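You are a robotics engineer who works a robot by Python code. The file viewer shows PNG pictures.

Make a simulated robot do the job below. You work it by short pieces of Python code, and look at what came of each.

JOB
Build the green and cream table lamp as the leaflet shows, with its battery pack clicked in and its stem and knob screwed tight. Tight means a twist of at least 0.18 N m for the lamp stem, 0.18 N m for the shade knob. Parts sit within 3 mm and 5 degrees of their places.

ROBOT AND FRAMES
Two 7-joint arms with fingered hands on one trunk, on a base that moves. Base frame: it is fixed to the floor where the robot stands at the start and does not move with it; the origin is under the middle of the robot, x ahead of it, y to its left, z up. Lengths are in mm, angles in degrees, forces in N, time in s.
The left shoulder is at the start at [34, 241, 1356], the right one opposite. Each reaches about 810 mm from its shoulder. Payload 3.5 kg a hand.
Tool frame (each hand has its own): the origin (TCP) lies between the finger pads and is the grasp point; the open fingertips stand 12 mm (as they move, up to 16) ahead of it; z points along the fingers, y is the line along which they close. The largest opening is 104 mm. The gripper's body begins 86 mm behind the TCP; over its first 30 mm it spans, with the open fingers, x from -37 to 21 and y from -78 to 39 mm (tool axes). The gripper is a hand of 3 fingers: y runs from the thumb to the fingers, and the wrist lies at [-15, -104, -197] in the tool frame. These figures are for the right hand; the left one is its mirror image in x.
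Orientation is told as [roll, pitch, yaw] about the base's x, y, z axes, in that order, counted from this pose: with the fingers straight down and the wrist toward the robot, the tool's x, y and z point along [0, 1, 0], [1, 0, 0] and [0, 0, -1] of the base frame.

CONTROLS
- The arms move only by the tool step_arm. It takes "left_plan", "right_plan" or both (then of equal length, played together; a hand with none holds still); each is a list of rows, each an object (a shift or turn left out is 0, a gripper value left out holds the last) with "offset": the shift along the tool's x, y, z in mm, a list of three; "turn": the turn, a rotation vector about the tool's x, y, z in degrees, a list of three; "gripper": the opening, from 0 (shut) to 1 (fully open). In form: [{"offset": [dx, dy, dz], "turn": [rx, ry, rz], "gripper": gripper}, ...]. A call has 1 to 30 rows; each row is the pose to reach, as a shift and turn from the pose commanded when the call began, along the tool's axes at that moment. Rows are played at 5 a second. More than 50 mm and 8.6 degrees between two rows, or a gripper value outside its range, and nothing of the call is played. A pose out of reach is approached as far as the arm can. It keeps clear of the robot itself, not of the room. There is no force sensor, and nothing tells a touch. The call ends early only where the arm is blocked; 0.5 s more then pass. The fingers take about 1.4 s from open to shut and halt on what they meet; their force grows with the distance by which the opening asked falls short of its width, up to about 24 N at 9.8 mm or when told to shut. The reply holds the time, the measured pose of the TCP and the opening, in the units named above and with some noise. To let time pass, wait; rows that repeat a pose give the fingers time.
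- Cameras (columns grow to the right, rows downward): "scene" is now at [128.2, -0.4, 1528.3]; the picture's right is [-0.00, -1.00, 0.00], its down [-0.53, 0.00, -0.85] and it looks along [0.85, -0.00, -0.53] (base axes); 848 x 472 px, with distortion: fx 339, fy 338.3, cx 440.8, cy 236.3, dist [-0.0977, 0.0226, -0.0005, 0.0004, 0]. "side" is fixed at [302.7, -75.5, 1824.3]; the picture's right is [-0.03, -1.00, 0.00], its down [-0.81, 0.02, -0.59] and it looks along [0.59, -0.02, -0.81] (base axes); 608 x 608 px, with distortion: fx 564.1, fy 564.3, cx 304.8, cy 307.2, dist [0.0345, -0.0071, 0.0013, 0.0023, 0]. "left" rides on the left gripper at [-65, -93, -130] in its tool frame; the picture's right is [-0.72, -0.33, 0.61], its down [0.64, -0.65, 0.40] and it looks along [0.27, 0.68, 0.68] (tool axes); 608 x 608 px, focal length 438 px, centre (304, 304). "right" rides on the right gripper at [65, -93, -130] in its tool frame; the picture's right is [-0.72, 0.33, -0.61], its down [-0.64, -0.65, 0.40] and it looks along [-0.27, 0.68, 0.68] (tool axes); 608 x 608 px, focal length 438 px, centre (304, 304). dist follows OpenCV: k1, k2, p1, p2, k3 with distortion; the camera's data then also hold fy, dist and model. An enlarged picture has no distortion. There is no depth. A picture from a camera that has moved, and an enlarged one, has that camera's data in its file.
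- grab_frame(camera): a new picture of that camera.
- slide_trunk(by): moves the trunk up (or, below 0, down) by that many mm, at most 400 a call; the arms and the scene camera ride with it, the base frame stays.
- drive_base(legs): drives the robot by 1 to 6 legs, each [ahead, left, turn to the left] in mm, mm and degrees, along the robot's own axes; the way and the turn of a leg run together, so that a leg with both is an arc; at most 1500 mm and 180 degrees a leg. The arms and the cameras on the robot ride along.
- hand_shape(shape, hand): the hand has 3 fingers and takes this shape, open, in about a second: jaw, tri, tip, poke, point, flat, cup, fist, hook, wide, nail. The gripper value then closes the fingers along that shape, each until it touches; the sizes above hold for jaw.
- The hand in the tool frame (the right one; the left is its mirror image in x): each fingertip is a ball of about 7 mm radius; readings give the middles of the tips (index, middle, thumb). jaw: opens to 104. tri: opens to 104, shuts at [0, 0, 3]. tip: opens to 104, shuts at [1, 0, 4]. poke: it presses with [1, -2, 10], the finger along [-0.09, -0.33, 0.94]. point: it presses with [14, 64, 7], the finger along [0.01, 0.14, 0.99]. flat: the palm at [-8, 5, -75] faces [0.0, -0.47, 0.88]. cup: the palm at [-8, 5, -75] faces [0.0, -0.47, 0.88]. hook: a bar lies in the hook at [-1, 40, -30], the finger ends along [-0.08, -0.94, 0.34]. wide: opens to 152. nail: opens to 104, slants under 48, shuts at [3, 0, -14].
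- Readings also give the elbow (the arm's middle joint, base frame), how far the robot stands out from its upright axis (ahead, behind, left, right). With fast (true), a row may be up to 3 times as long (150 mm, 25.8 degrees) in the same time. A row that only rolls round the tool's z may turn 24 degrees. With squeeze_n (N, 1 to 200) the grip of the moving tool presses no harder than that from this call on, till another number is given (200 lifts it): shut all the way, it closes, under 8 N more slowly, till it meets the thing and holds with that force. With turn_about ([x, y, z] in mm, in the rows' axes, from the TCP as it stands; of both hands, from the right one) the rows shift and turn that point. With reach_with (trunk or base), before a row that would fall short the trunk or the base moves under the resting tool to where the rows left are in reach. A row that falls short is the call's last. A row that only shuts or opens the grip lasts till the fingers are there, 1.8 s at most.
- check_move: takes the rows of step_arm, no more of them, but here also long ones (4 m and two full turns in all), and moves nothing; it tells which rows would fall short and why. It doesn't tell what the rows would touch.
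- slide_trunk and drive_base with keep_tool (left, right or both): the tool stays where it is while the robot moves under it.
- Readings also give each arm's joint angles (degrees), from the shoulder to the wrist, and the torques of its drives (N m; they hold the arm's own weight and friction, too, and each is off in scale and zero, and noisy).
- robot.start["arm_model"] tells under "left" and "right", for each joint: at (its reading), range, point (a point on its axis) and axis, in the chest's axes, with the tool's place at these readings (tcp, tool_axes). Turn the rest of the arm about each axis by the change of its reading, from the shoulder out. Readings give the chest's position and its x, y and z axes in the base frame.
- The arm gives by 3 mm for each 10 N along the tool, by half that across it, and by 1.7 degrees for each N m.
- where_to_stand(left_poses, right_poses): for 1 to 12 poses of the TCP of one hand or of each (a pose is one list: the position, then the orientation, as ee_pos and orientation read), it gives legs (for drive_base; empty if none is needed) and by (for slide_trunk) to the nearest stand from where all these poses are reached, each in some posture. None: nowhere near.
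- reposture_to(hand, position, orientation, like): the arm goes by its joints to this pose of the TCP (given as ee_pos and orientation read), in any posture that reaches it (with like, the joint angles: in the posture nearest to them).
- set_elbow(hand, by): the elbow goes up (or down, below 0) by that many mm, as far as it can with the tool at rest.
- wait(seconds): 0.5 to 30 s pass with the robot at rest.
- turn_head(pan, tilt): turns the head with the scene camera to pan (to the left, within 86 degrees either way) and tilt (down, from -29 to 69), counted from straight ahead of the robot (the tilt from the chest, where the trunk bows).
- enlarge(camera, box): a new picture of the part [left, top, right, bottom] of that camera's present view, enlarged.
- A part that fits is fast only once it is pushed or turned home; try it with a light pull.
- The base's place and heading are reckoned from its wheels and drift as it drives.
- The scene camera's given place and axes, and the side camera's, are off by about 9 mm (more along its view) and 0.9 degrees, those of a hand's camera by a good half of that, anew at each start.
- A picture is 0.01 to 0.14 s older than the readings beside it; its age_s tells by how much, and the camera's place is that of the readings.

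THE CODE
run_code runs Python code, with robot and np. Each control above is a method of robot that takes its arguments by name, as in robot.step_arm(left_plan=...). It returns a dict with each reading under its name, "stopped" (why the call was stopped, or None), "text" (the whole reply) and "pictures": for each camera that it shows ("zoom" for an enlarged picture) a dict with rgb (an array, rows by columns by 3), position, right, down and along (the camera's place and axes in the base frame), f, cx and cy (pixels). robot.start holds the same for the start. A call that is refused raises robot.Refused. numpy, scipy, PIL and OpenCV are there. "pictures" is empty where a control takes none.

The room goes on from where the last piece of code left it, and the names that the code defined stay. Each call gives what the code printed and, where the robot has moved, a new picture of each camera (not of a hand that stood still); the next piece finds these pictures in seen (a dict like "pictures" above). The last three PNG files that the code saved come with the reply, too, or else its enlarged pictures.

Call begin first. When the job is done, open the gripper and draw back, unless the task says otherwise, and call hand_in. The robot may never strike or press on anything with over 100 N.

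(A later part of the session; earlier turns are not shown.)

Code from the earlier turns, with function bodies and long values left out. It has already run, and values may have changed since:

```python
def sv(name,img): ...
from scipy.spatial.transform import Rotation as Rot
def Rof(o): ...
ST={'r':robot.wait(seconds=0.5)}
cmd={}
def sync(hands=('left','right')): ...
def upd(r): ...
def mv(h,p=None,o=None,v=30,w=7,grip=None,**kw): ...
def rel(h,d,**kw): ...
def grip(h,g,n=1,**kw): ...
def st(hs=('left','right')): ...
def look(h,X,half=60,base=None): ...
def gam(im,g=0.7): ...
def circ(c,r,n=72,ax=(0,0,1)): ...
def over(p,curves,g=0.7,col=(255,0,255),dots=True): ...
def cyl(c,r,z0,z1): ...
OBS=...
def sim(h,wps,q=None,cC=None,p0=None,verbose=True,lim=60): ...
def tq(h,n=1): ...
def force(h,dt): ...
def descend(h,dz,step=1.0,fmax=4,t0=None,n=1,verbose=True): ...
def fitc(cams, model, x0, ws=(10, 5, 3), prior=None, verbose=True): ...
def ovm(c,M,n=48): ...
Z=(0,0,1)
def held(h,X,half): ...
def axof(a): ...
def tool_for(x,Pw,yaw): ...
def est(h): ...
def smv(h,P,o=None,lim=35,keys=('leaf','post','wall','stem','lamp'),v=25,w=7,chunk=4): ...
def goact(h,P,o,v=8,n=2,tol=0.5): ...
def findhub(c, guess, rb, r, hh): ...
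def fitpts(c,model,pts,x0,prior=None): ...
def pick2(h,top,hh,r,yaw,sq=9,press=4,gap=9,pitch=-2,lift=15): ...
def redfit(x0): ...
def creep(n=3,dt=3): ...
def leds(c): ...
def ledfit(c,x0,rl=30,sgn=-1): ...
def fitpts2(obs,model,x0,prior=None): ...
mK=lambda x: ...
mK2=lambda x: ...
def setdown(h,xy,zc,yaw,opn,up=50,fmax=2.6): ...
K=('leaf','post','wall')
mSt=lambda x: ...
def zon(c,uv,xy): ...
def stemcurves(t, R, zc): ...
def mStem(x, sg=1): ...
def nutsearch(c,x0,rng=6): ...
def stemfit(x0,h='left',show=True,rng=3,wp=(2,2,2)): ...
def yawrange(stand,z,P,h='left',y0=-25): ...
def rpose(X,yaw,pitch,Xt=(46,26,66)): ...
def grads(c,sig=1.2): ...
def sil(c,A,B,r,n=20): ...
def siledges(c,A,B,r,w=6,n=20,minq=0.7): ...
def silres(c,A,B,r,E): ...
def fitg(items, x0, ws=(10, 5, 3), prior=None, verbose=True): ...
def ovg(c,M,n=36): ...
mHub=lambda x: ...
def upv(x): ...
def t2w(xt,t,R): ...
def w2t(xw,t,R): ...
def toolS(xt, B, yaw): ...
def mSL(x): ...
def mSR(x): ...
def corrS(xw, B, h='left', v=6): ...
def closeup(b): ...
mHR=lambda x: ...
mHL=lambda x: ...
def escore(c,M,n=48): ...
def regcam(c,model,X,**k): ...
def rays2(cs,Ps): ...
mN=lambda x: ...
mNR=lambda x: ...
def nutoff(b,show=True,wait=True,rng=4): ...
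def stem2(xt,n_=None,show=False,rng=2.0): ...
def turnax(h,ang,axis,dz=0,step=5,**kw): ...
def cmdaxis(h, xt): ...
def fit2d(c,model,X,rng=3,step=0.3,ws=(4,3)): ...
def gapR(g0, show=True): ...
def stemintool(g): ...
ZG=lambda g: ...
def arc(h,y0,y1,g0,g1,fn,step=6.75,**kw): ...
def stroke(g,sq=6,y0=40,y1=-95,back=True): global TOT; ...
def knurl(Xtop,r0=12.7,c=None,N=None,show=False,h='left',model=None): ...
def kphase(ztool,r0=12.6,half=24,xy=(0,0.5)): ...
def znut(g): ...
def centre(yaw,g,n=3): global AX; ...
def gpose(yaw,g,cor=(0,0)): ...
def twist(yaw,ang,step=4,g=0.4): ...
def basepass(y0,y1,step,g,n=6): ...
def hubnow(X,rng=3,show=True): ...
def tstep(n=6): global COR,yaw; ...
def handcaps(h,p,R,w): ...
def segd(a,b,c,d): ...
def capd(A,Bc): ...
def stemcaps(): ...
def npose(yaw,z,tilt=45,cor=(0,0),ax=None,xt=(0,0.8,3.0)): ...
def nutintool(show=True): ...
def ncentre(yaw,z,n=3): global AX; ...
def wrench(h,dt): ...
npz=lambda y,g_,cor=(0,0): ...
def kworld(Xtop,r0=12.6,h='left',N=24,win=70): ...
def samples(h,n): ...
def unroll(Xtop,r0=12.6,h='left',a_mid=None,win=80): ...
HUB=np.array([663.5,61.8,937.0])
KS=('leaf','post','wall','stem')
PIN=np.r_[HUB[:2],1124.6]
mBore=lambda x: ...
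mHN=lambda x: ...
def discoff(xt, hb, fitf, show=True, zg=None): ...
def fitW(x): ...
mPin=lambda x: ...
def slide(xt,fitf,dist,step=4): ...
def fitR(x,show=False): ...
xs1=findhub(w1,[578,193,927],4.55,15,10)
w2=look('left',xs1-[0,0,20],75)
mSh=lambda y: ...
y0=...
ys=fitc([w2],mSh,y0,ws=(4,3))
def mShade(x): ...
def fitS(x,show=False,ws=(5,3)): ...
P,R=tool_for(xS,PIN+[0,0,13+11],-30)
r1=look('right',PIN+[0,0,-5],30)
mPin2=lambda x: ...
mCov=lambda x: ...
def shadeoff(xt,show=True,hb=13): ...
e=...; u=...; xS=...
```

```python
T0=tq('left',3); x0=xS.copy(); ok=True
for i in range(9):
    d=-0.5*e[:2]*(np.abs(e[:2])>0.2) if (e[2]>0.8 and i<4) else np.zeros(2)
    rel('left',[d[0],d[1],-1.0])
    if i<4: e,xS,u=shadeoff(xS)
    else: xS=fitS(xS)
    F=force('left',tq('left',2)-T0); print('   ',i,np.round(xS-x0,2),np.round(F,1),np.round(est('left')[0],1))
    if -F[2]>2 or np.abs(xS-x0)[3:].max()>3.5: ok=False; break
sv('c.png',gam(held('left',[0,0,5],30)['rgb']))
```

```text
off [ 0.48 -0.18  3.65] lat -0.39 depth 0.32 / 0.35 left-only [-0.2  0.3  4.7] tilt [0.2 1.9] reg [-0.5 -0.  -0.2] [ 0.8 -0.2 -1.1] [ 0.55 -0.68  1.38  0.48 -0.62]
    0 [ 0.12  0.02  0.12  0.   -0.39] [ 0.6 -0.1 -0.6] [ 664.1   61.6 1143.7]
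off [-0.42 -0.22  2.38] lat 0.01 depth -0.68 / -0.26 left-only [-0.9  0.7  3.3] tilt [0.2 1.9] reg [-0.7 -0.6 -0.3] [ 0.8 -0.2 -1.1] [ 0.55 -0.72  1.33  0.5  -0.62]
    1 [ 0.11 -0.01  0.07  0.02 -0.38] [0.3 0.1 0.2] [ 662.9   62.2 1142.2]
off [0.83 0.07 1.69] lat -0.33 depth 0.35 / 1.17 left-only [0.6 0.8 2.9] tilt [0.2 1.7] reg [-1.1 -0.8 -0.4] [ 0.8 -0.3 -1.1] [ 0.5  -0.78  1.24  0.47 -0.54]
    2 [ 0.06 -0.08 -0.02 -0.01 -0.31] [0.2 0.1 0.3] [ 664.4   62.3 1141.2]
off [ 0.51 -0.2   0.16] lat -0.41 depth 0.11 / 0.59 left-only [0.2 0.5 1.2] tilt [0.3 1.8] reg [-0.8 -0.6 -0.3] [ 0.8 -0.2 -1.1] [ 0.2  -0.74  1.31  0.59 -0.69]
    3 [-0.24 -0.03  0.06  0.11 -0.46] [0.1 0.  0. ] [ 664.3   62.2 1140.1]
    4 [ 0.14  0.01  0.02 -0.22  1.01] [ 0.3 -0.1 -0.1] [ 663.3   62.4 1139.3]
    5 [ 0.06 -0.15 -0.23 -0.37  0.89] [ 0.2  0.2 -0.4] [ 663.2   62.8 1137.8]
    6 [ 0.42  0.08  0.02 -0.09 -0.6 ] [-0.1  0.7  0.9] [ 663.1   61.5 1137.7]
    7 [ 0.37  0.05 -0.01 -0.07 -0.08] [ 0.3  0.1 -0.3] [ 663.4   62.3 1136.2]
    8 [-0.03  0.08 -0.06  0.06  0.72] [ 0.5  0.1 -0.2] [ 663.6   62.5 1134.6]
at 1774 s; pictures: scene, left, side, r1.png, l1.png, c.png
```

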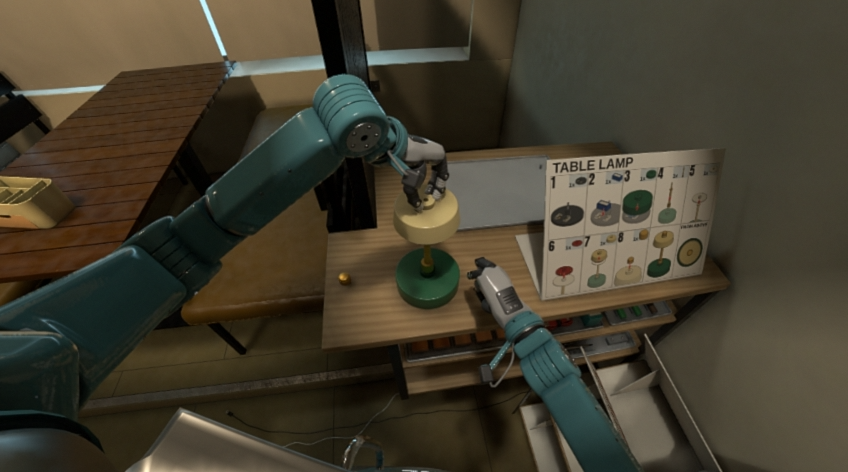

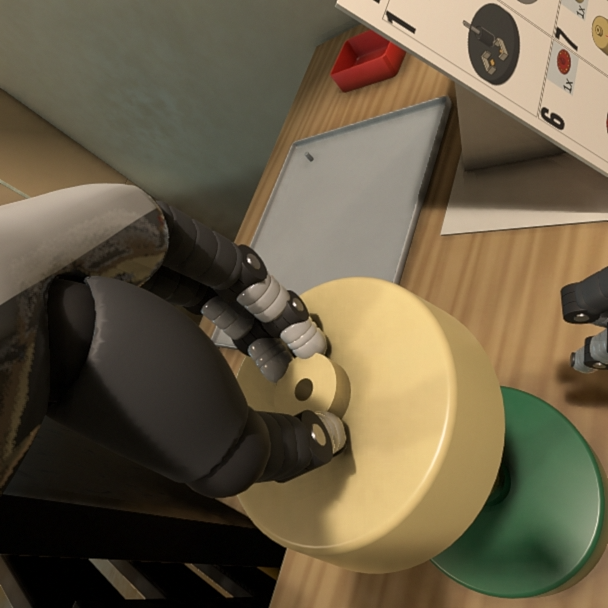

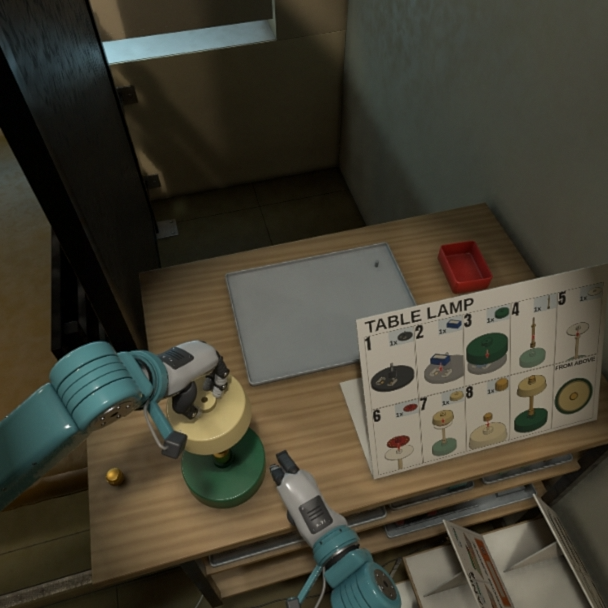

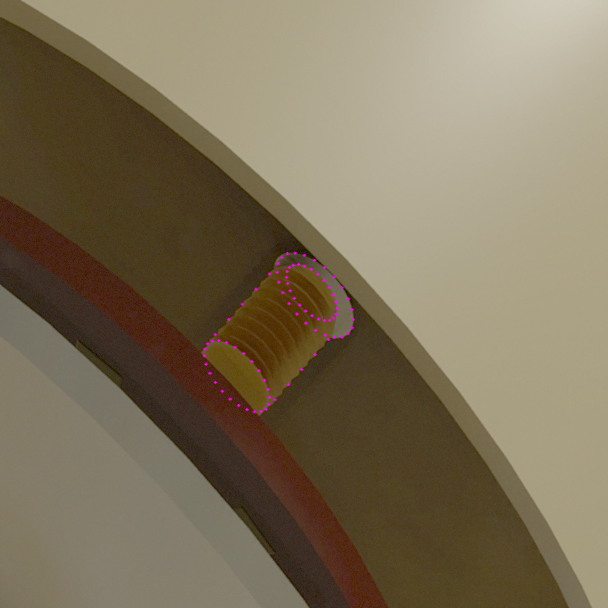

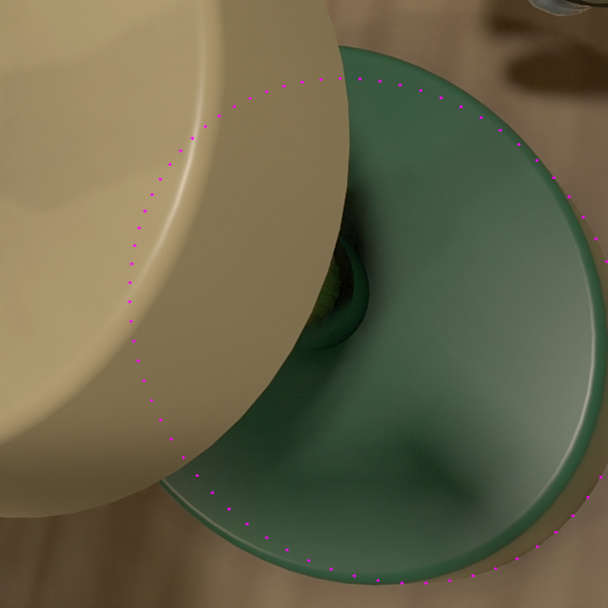

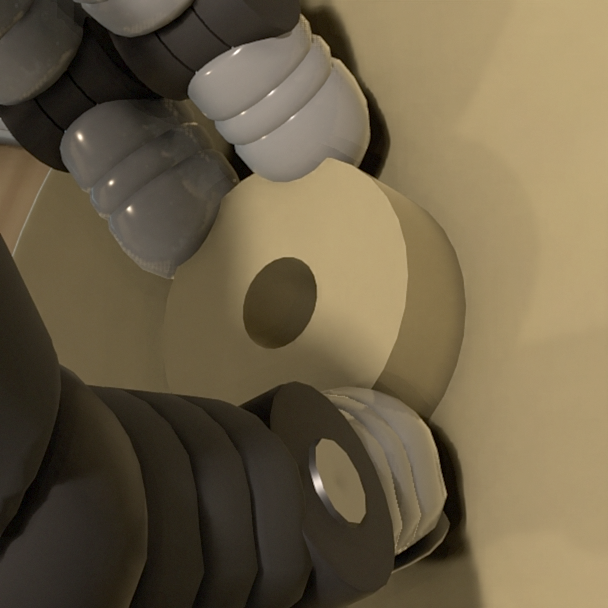

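```python
t0,F=descend('left',14,step=2,fmax=2.5,n=2,t0=None)
if -F[2]<2.5: t0,F=descend('left',10,step=1,fmax=3,n=3)
xS=fitS(xS,True); sv('r1.png',gam(look('right',PIN+[0,0,-35],70)['rgb'],0.5))
```

```text
2 cmd z 1134.2 at [ 663.25   62.3  1133.1 ] F [ 0.34 -0.25 -0.24]
4 cmd z 1132.2 at [ 662.92   62.6  1131.88] F [ 0.07 -0.2  -0.24]
6 cmd z 1130.2 at [ 662.9    62.85 1129.18] F [ 0.28 -0.24 -0.56]
8 cmd z 1128.2 at [ 662.57   62.21 1127.43] F [ 0.03 -0.46 -0.43]
10 cmd z 1126.2 at [ 662.87   62.39 1126.62] F [ 0.49 -0.28 -0.95]
12 cmd z 1124.2 at [ 662.27   61.81 1124.36] F [ 0.01  0.14 -0.22]
14 cmd z 1122.2 at [ 662.26   61.93 1121.95] F [ 0.   -0.12 -0.49]
1 cmd z 1121.2 at [ 662.99   61.93 1121.01] F [-0.21 -0.13 -0.18]
2 cmd z 1120.2 at [ 662.86   60.52 1120.1 ] F [ 0.06 -0.62 -0.11]
3 cmd z 1119.2 at [ 662.72   61.49 1118.28] F [ 0.21 -0.32 -0.16]
4 cmd z 1118.2 at [ 662.28   61.04 1117.38] F [ 0.09  0.07 -0.1 ]
5 cmd z 1117.2 at [ 662.78   61.88 1116.48] F [-0.34 -0.11 -0.07]
6 cmd z 1116.2 at [ 662.65   61.95 1115.38] F [ 0.49 -0.78 -1.16]
7 cmd z 1115.2 at [ 663.07   61.84 1115.05] F [ 1.07 -0.15 -0.23]
8 cmd z 1114.2 at [ 662.75   61.88 1114.49] F [ 0.11 -0.05 -2.35]
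9 cmd z 1113.2 at [ 662.66   61.68 1114.58] F [ 0.35 -0.55 -4.89]
[ 1.11 -0.28  1.09  0.5   0.99]
at 1796 s; pictures: scene, left, side, c.png, r1.png
```

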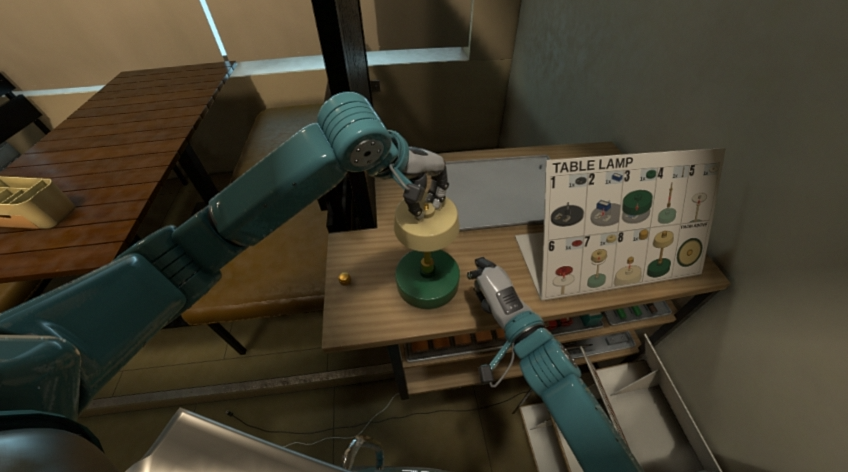

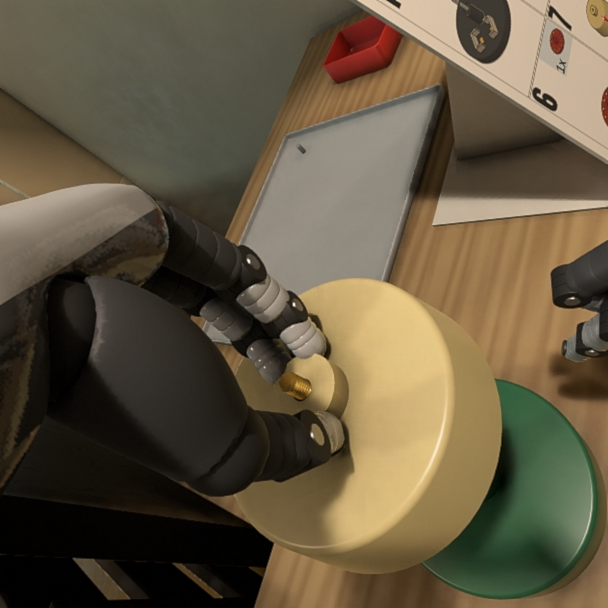

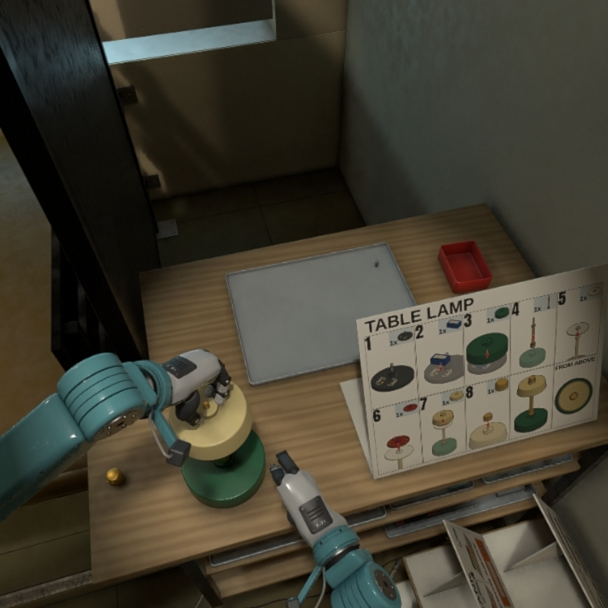

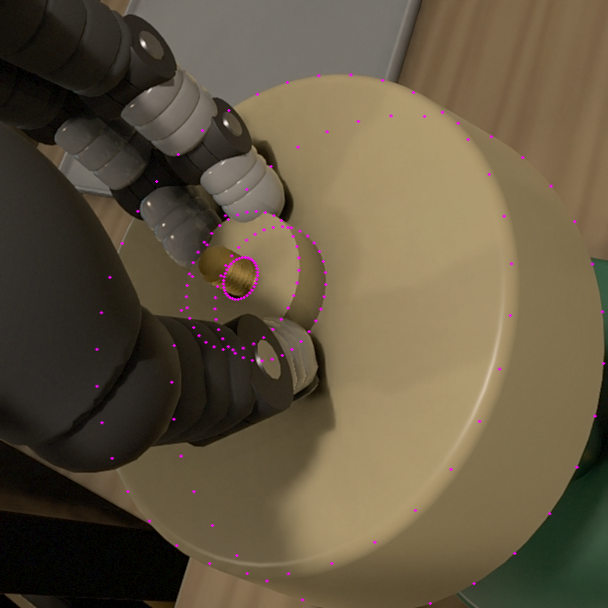

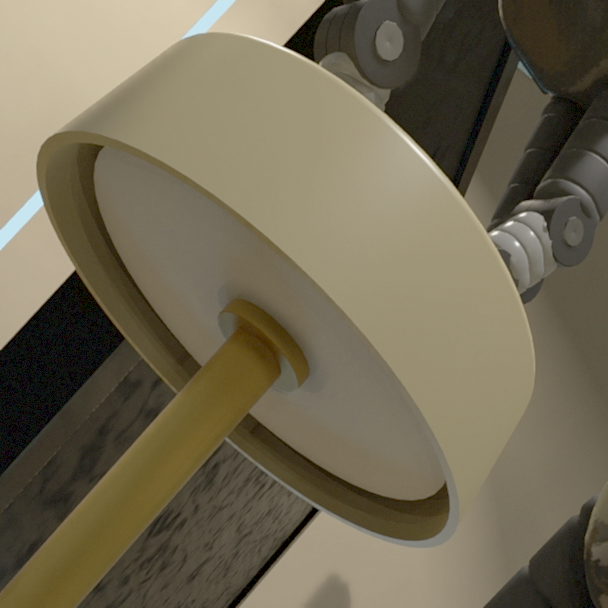

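```python
rel('left',[0,0,2.2]); grip('left',0.45); rel('left',[0,0,12],v=4); rel('left',[0,0,35],v=12)
OBS['stem']=np.vstack([cyl(HUB,13,940,1125),cyl(HUB,60,1068,1104)])
Rr=Rof([0,-42,28]); Pr,_=rpose(PIN,28,-42,(62,50,98)); print(Pr)
sim('right',[([585,-60,1000],[0,-48,28]),(Pr,Rr)],lim=100)
print(smv('right',[585,-60,1000],[0,-48,28],keys=KS,lim=25)); print(smv('right',Pr,Rr,keys=KS,lim=25)); robot.wait(seconds=0.5)
SH=PIN-[0,0,11]
lz=look('left',SH+[0,0,2],28); rz=look('right',SH+[0,0,2],28); print(rz['position'])
mSHub=lambda x:([(x[:3],15,Z,None),(x[:3]-[0,0,10],15,Z,'near'),(x[:3]+[x[4],x[5],x[3]],3.0,Z,None)],[])
Yl=fit2d(lz,lambda X:mSHub(np.r_[X,11,0,0]),SH,rng=3); Yr=fit2d(rz,lambda X:mSHub(np.r_[X,11,0,0]),SH,rng=3); X,res=rays2([lz,rz],[Yl,Yr]); print(X,res)
xh=fitg([(lz,mSHub),(rz,mSHub)],np.r_[X,11,0.01,0.01],ws=(6,4,3))
sv('l1.png',ovg(lz,mSHub(xh),24)); sv('r1.png',ovg(rz,mSHub(xh),24))
```

```text
[ 601.9   -41.17 1163.97]
[585, -60, 1000] q [7, 17, -41, 97, -24, -6, 40] elb [160.0, -315.0, 1084.0] e 0.0 {'table': (91, 'fing'), 'stem': (50, 'fing')}
[602.0, -41.0, 1164.0] q [33, 23, -53, 121, 1, -47, 38] elb [270.0, -364.0, 1139.0] e 0.0 {'stem': (71, 'fing')}
{'stem': (77, 'fing')}
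{}
[ 435.19  -61.08 1198.4 ]
[ 663.55   62.45 1113.54] [0.14, 0.14]
fit [663.4, 62.53, 1113.62, 11.19, -0.77, -0.37] n [[85, 40, 80], [71, 39, 82]] med 0.51
at 1804 s; pictures: scene, right, left, side, l1.png, r1.png
```

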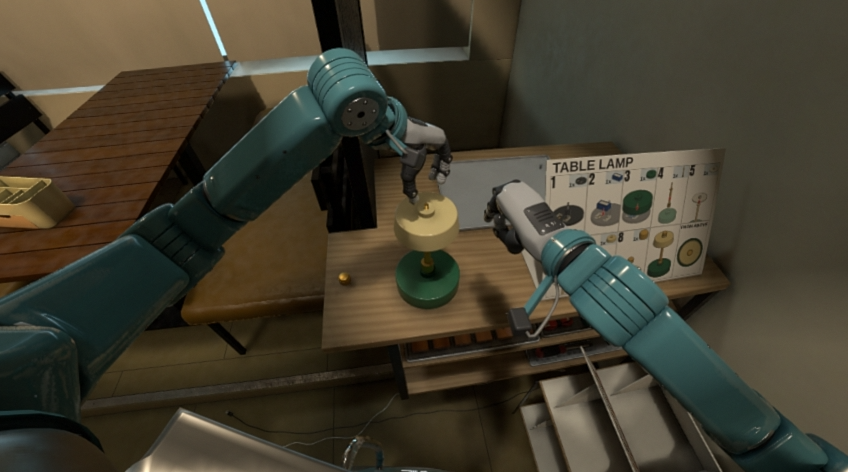

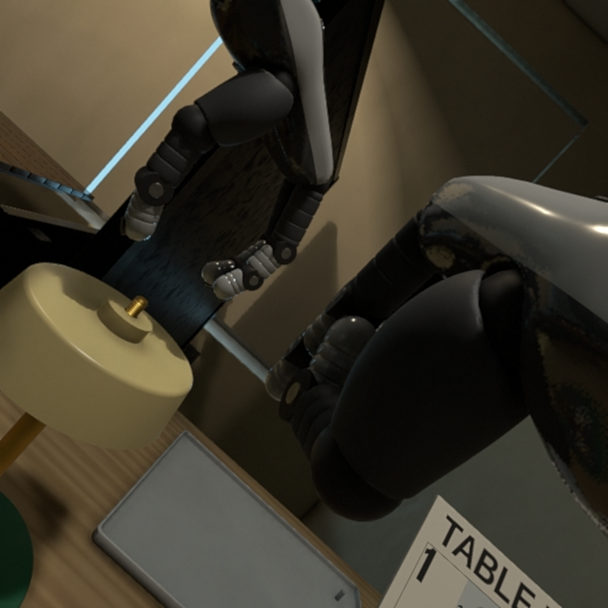

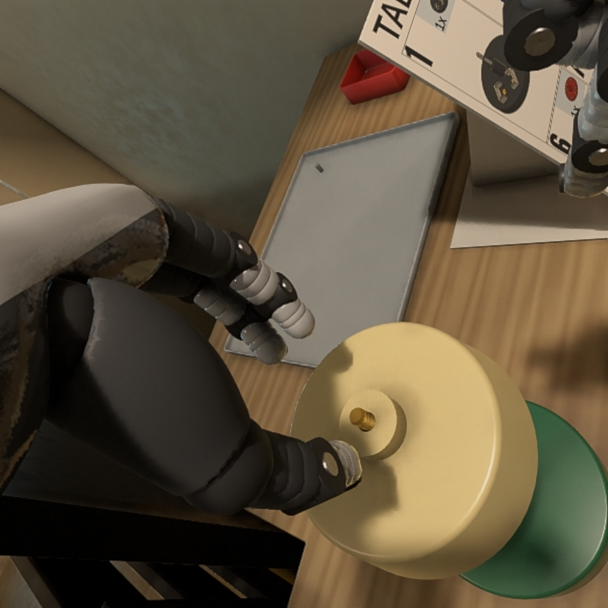

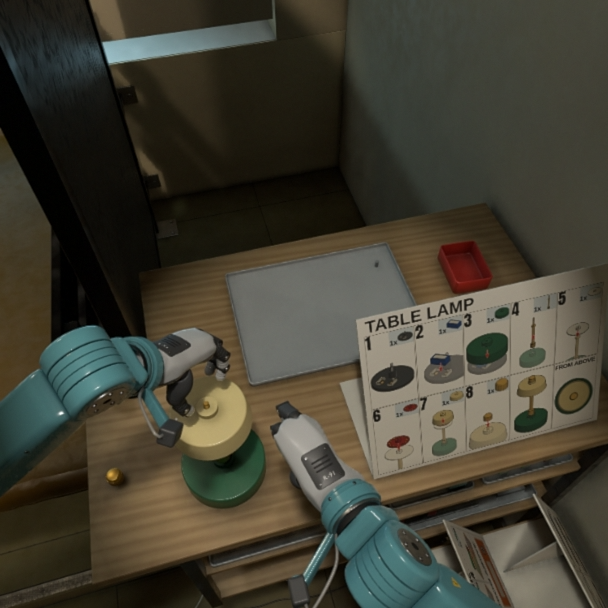

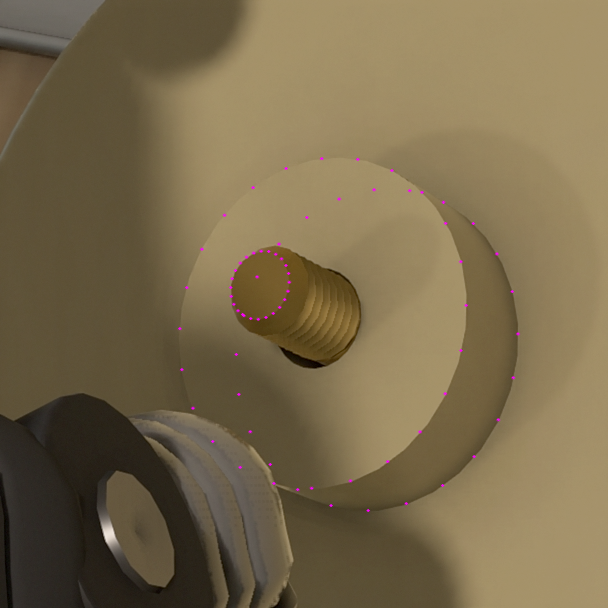

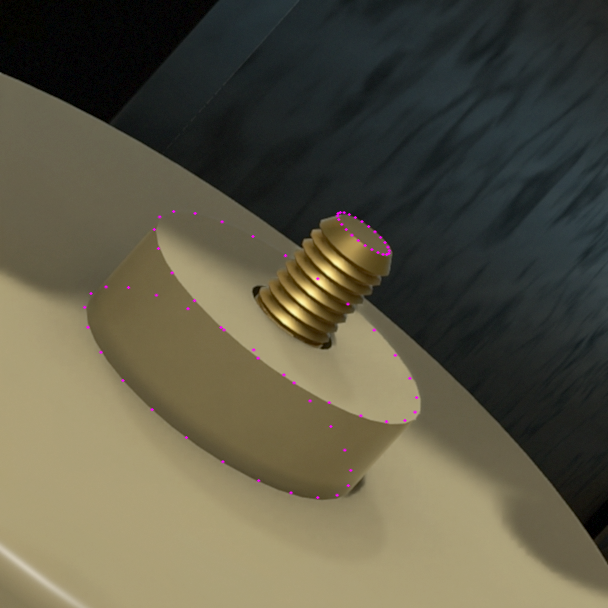

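```python
SH=np.array([663.4,62.5,1113.6]); PIN=np.array([662.8,62.2,1124.8])
sim('left',[([640,240,1165],[0,0,-35]),([625,255,965],[0,0,-35]),([652,246,894],[0,0,-35])],lim=100)
print(smv('left',[640,240,1165],[0,0,-35],keys=KS)); grip('left',0.55); print(smv('left',[628,250,960],[0,0,-35],keys=KS)); robot.wait(seconds=0.5)
k1=look('left',[652,246,890],26)
print(smv('left',[640,262,955],[0,0,-62],keys=KS)); robot.wait(seconds=0.5)
k2=look('left',[652,246,890],26)
sv('l1.png',gam(k1['rgb'])); sv('l2.png',gam(k2['rgb'])); st(('left',))
```

```text
[640, 240, 1165] q [35, 62, -21, 115, 68, -76, 9] elb [357.0, 474.0, 1262.0] e 0.0 {'stem': (80, 'fing')}
[625, 255, 965] q [12, 56, -26, 102, 55, -48, -1] elb [307.0, 464.0, 1203.0] e 0.0 {'pshade': (81, 'fing'), 'stem': (74, 'fing')}
[652, 246, 894] q [17, 45, -32, 84, 55, -42, -12] elb [326.0, 421.0, 1167.0] e 0.0 {'post': (89, 'fing'), 'table': (52, 'fing'), 'lamp': (72, 'fing'), 'pshade': (19, 'fing'), 'stem': (89, 'fing')}
{}
{'pshade': (77, 'fing')}
{'pshade': (74, 'fing')}
left [640.  261.2 955.3] [ -0.1   0.3 -62.1] open 55.6 q [ 24.3  52.4 -31.6  83.1  83.6 -56.  -49.4] elb [ 344.3  443.6 1202.2] err [ 0.  -0.8  0.3]
base [137.9, 4.4, -10.0] chest [148.3, 1.1, 1375.8] out [508.0, 240.0, 543.0, 410.0] t 1812.9
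at 1813 s; pictures: scene, left, side, l1.png, l2.png
```

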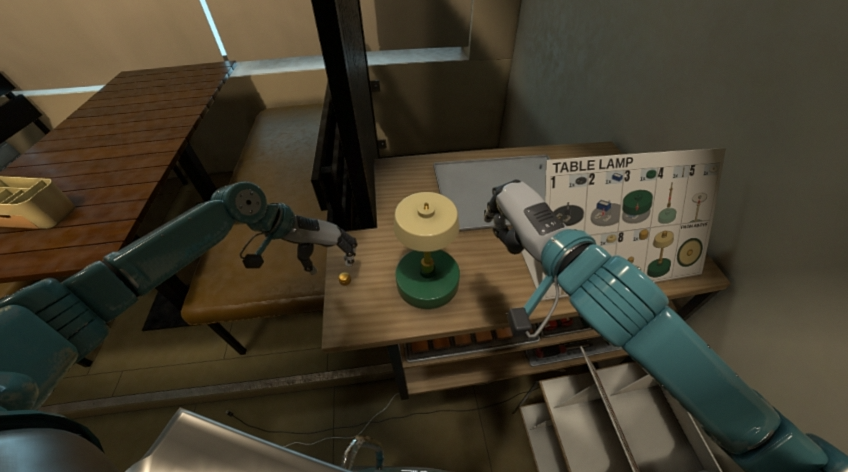

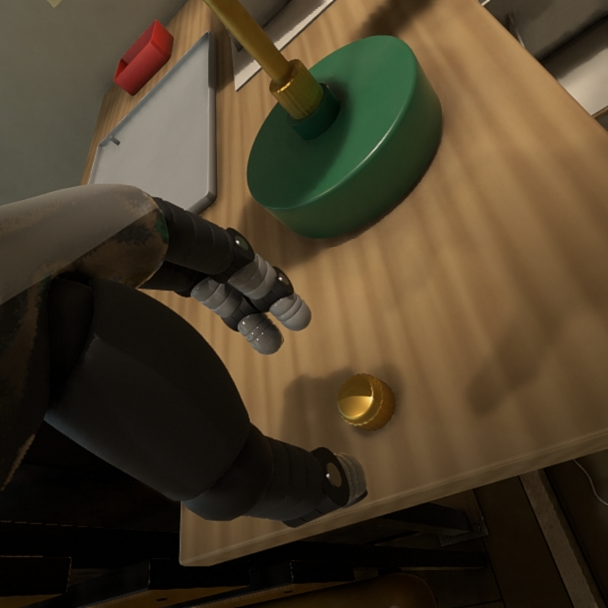

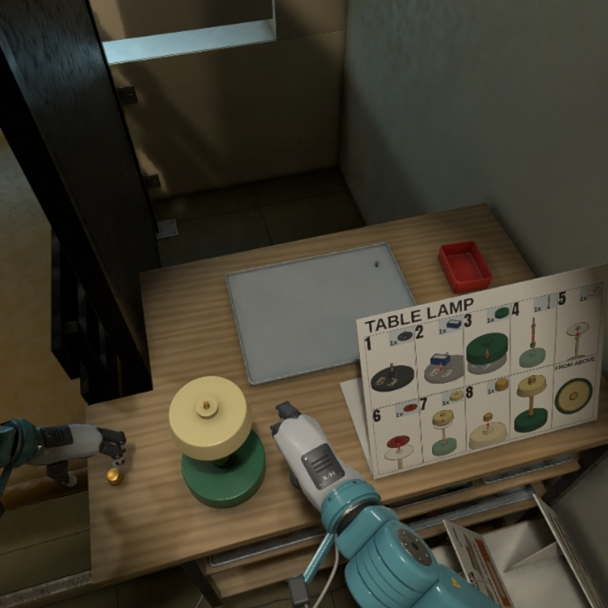

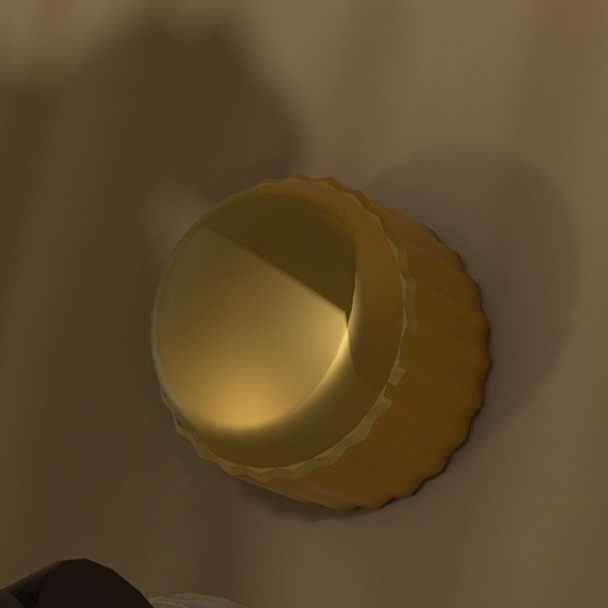

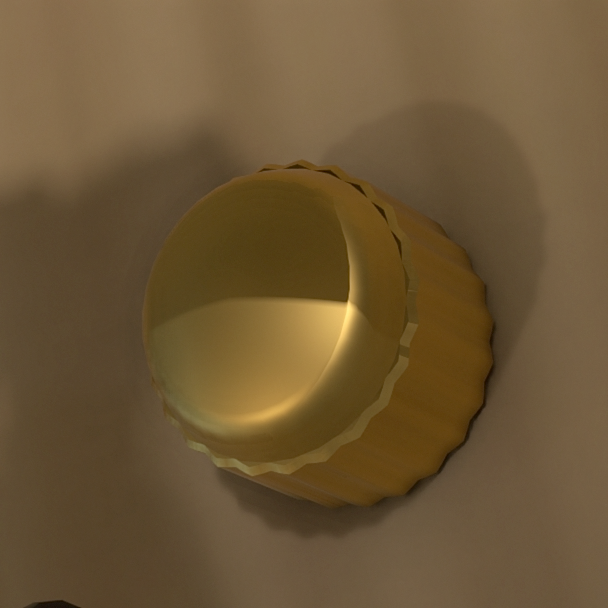

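```python
OBS.pop('pshade',None)
mKb=lambda x:[(x[:3]+[0,0,0.4],x[3],Z,'near'),(x[:3]+[0,0,x[4]],x[3],Z,'near'),(x[:3]+[0,0,x[5]],x[6],Z,'far')]
obs=[(k1,0,[(480,300),(489,340),(480,400),(445,470),(385,505),(340,510)]),(k1,1,[(400,250),(413,320),(395,400),(340,452),(270,476),(215,462),(335,184)]),(k1,2,[(152,325),(165,270),(205,213)]),
     (k2,0,[(480,285),(493,345),(480,415),(440,472),(380,502)]),(k2,1,[(395,220),(415,310),(395,390),(335,452),(260,473),(335,170)]),(k2,2,[(143,320),(160,250),(215,192)])]
xk=fitpts2(obs,mKb,[652,246,882,13,13.5,17,10.5],prior=lambda y:np.array([(y[2]-882)*3,(y[5]-17)*2]))
xk=fitc([k1,k2],mKb,xk,ws=(5,3),prior=lambda y:np.array([(y[2]-882)*3,(y[5]-17)*2])); KB=xk.copy()
sv('l1.png',ovm(k1,mKb(xk),36)); sv('l2.png',ovm(k2,mKb(xk),36))
grip('left',0.36)
goact('left',[xk[0],xk[1],918],[0,-1,-35],v=12); mv('left',np.r_[cmd['left'][0][:2],897],None,v=5)
t0,F=descend('left',8,step=1,fmax=2.5,n=3)
```

```text
pts fit [651.12, 248.24, 881.05, 13.04, 13.69, 16.77, 11.78] 9.2
fit [651.28, 248.17, 881.45, 13.31, 14.1, 14.78, 12.33] n [[21, 21, 35], [24, 33, 13]] med 0.92
1 cmd z 896.0 at [651.93 249.17 896.23] F [ 0.46 -0.61 -0.95]
2 cmd z 895.0 at [652.09 249.49 894.5 ] F [ 0.36 -0.61 -0.5 ]
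3 cmd z 894.0 at [652.09 249.01 893.37] F [-0.   -0.44 -0.35]
4 cmd z 893.0 at [651.62 249.31 892.85] F [ 0.09 -0.64 -0.96]
5 cmd z 892.0 at [652.18 249.1  892.99] F [-0.01 -0.94 -3.62]
at 1827 s; pictures: scene, left, side, l1.png, l2.png
```

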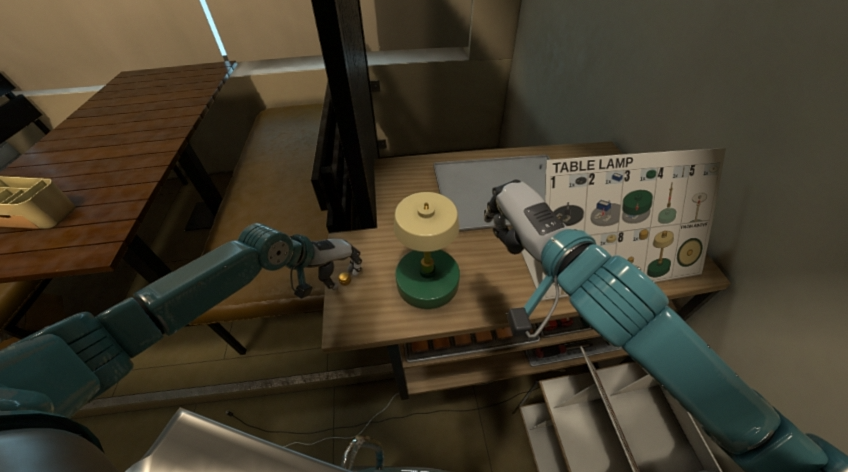

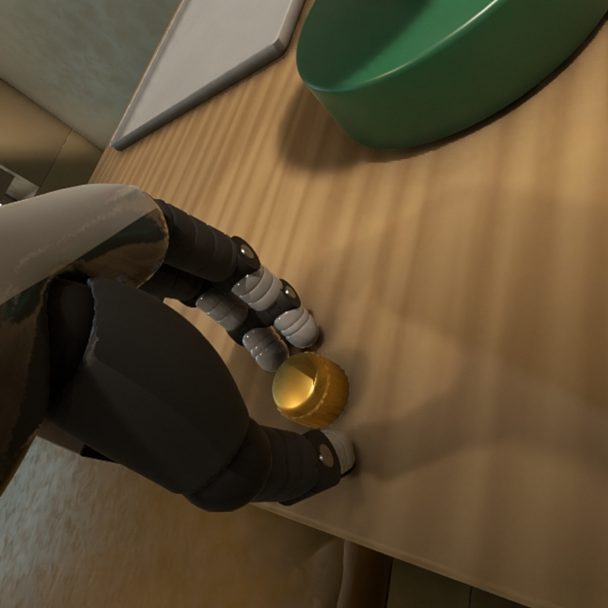

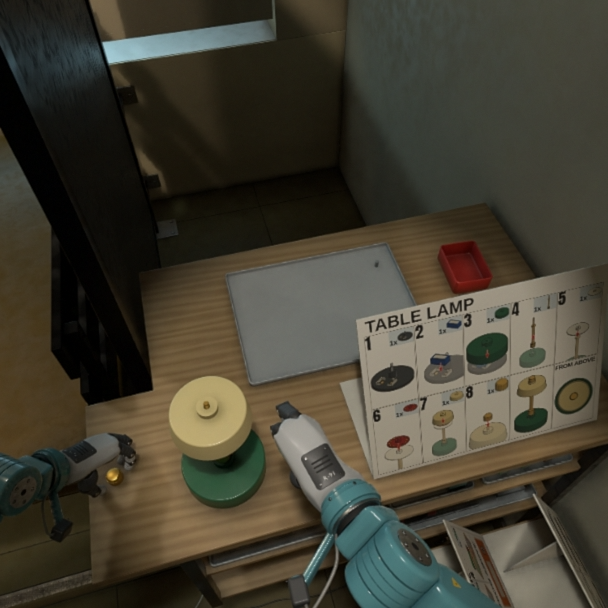

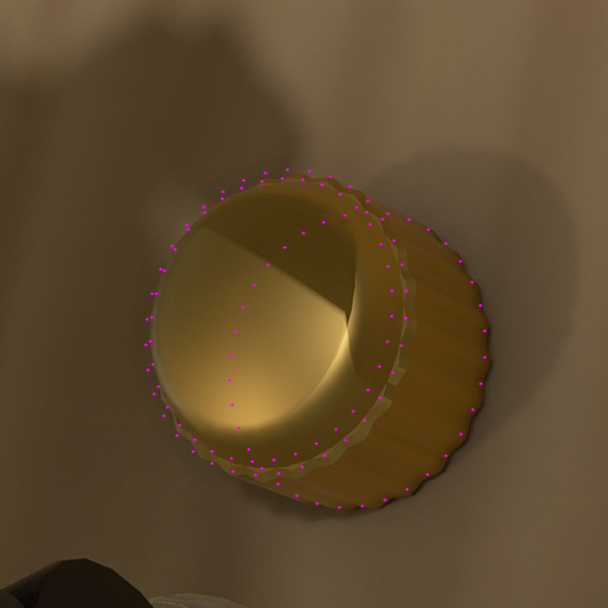

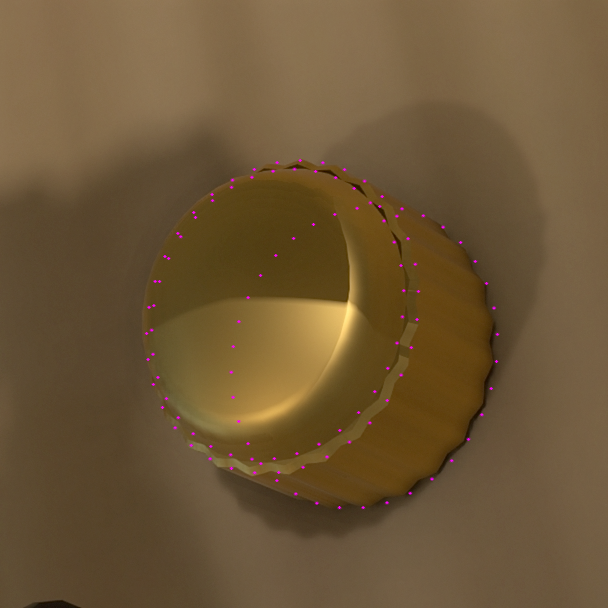

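```python
rel('left',[-0.5,-0.7,1.6]); c0=held('left',[0,0,4],26)
def mKt(x):
    u=axof(x[3:5]); b=x[:3]; return ([(b+0.4*u,12.95,u,'near'),(b+13.6*u,12.85,u,'near'),(b+15.5*u,11.85,u,'far')],[])
Y0=fit2d(c0,lambda X:mKt(np.r_[X,1,0]),[0,0,12],rng=3); print(Y0); sv('l1.png',ovg(c0,mKt(np.r_[Y0,1,0])))
grip('left',0.0,n=3,squeeze_n=7); print(ST['r']['left_opening'],ST['r']['left_fingertips'])
rel('left',[0,0,9],v=3); rel('left',[0,0,16],v=8); print(ST['r']['left_opening'],ST['r']['left_fingertips'])
c1=held('left',[0,0,4],26); Y1=fit2d(c1,lambda X:mKt(np.r_[X,1,0]),[0,0,12],rng=3); print(Y1); sv('l2.png',ovg(c1,mKt(np.r_[Y1,1,0])))
```

```text
[ 0.8  -0.02 11.63]
21.6 [[-8.8, 16.3, 4.1], [9.0, 17.8, 2.6], [0.2, -18.9, 3.0]]
20.3 [[-8.9, 16.0, 4.3], [9.3, 17.1, 4.1], [0.3, -17.7, 2.9]]
[ 0.96 -0.46 11.86]
at 1831 s; pictures: scene, left, side, l1.png, l2.png
```

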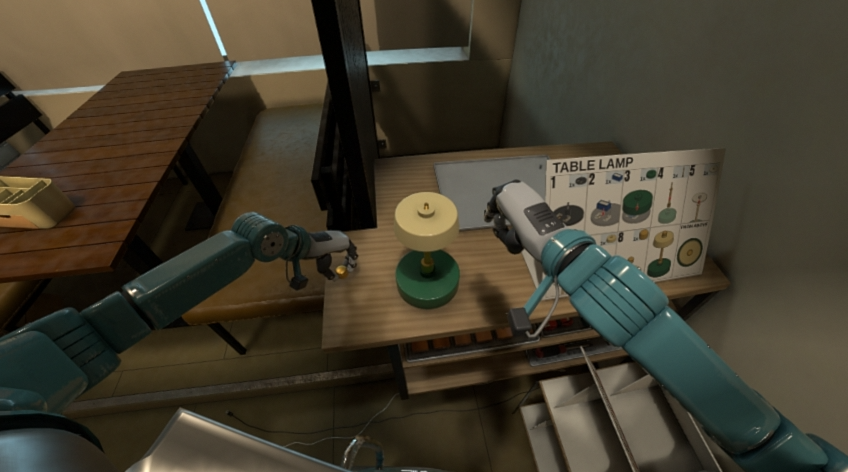

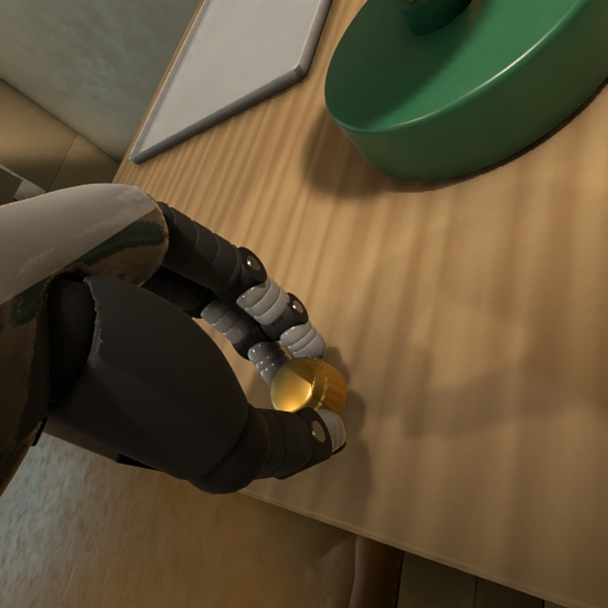

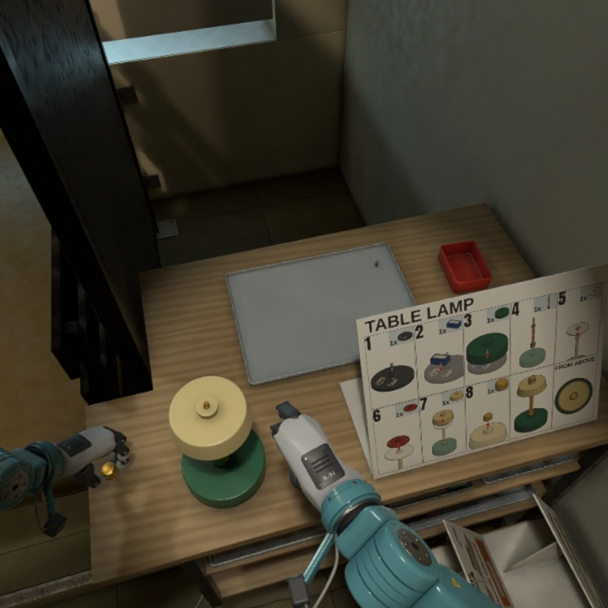

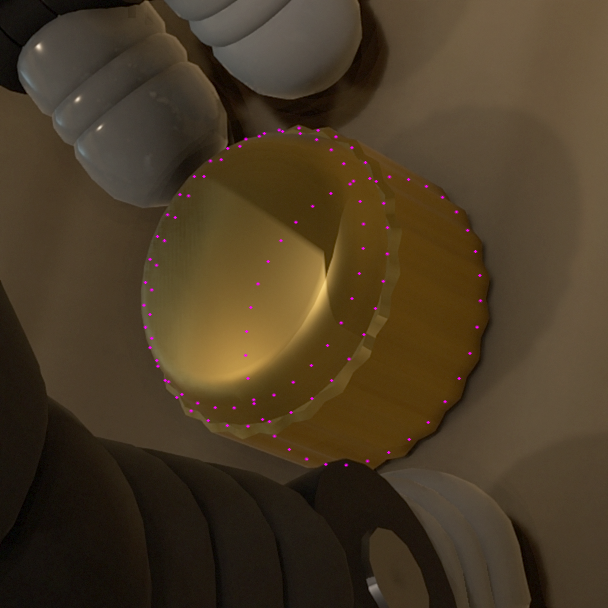

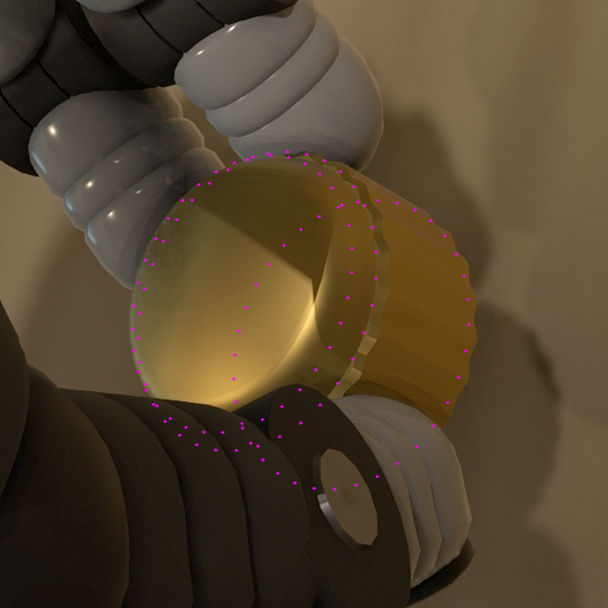

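```python
print(smv('left',[640,240,1000],[0,-1,-35],keys=KS,v=15)); print(smv('left',[640,200,1165],[0,-1,-30],keys=KS,v=20))
for z in (1375,1400,1430,1460,1490): print(z,yawrange((138,4,-10),z,[663,62,1132]))
st()
```

```text
{'stem': (65, 'fing')}
{}
1375 [(10, [42, 13, -36, 110, 1, -111, 51], 145), (-115, [61, 21, -34, 66, 83, -102, -72], 46)]
1400 [(20, [39, 9, -36, 105, -8, -111, 57], 141), (-115, [59, 21, -35, 63, 83, -100, -75], 46)]
1430 [(30, [35, 4, -35, 98, -17, -111, 63], 138), (-115, [57, 20, -37, 60, 82, -97, -79], 46)]
1460 [(45, [34, -3, -31, 87, -28, -111, 72], 137), (-115, [56, 19, -39, 55, 82, -93, -84], 46)]
1490 [(65, [37, -12, -24, 70, -37, -111, 88], 140), (-115, [55, 18, -41, 50, 82, -90, -88], 46)]
left [ 642.2  198.9 1165.8] [ -0.1  -0.6 -30.3] open 19.9 q [ 38.7  54.4 -24.7 117.4  58.5 -81.7  19. ] elb [ 379.3  444.2 1242.7] err [ 2.2 -1.1  0.8]
right [ 600.8  -41.7 1163.5] [ -0.5 -41.8  28.4] open 0.3 q [ 33.5  23.6 -54.2 121.    0.2 -47.5  39. ] elb [ 269.2 -364.9 1139.9] err [-1.1  -0.53 -0.47]
base [137.9, 4.4, -10.0] chest [148.4, 0.9, 1375.8] out [523.0, 240.0, 557.0, 410.0] t 1836.3
at 1836 s; pictures: scene, left, side
```

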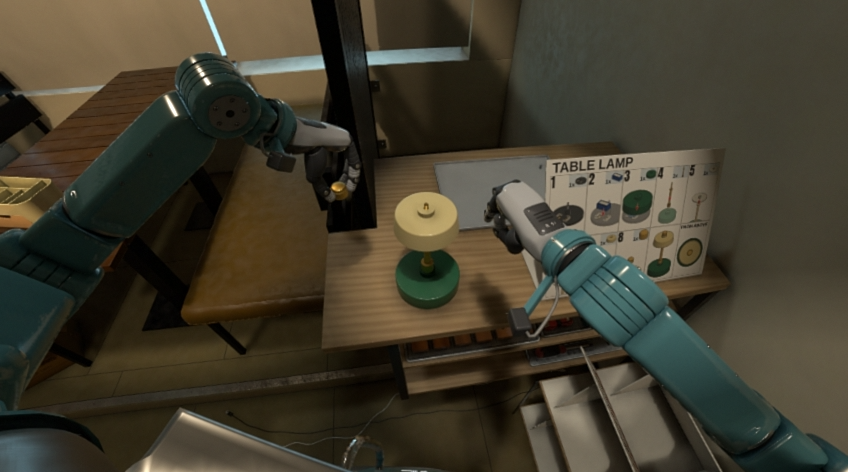

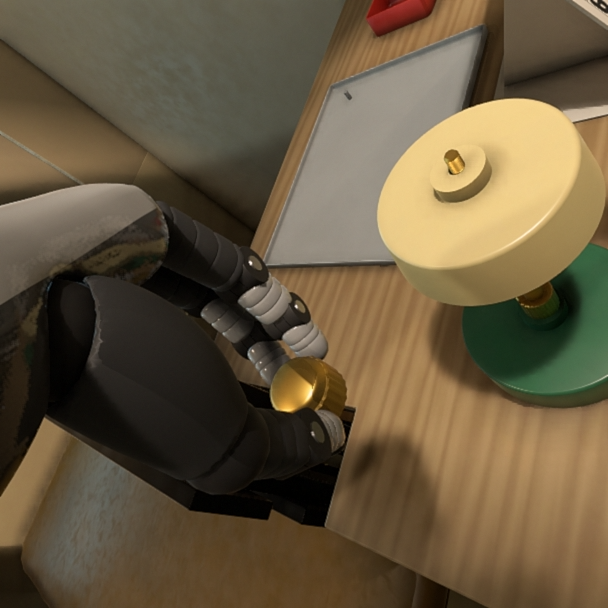

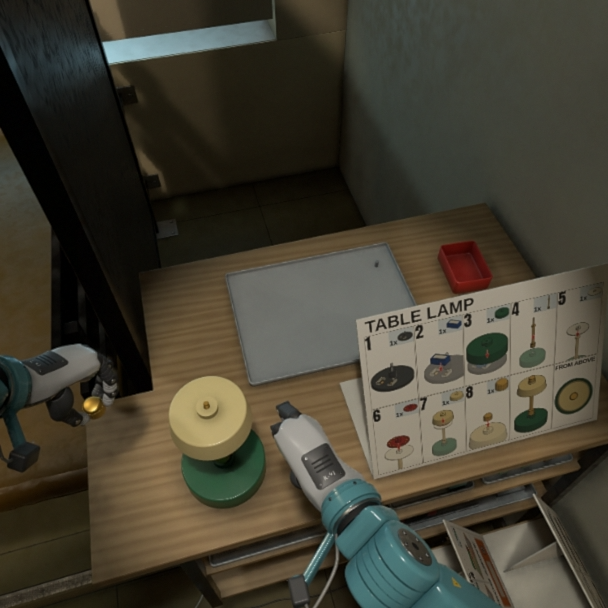

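```python
print(smv('right',[590,-55,1062],[0,-50,28],keys=KS,lim=25,v=15))
xK=np.r_[0.6,-0.6,11.7,1,0]
def toolK(xk,B,yaw):
    Ro=Rot.from_rotvec(np.radians([xk[3],xk[4],0])).as_matrix(); Rt=Rof([0,0,yaw])@Ro.T; return np.array(B,float)-Rt@xk[:3],Rt
P,R=toolK(xK,PIN+[0,0,12],-8); print(smv('left',[P[0],P[1],1165],R,keys=K,v=15)); mv('left',P,R,v=6); robot.wait(seconds=0.5)
rz=look('right',PIN+[0,0,8],28); lz=look('left',PIN+[0,0,10],32); print(rz['position']); sv('r1.png',gam(rz['rgb'],0.5)); sv('l1.png',gam(lz['rgb'])); st()
```

```text
{'stem': (79, 'fing')}
{}
[ 421.93  -76.71 1074.5 ]
left [ 664.9   60.2 1147.1] [ 0.4 -0.7 -8.3] open 20.4 q [ 51.5  26.4 -44.1 109.6  26.5 -99.6  49.1] elb [ 451.2  312.  1210.3] err [ 1.79 -1.35 -1.41]
right [ 590.2  -55.6 1061.3] [ -0.4 -49.6  28.4] open 0.3 q [ 12.1  21.  -46.  107.3 -20.9 -16.4  42.3] elb [ 184.9 -339.1 1091.6] err [ 0.2 -0.6 -0.7]
base [137.9, 4.4, -10.0] chest [148.4, 1.3, 1375.8] out [566.0, 240.0, 429.0, 399.0] t 1842.8
at 1843 s; pictures: scene, right, left, side, r1.png, l1.png
```

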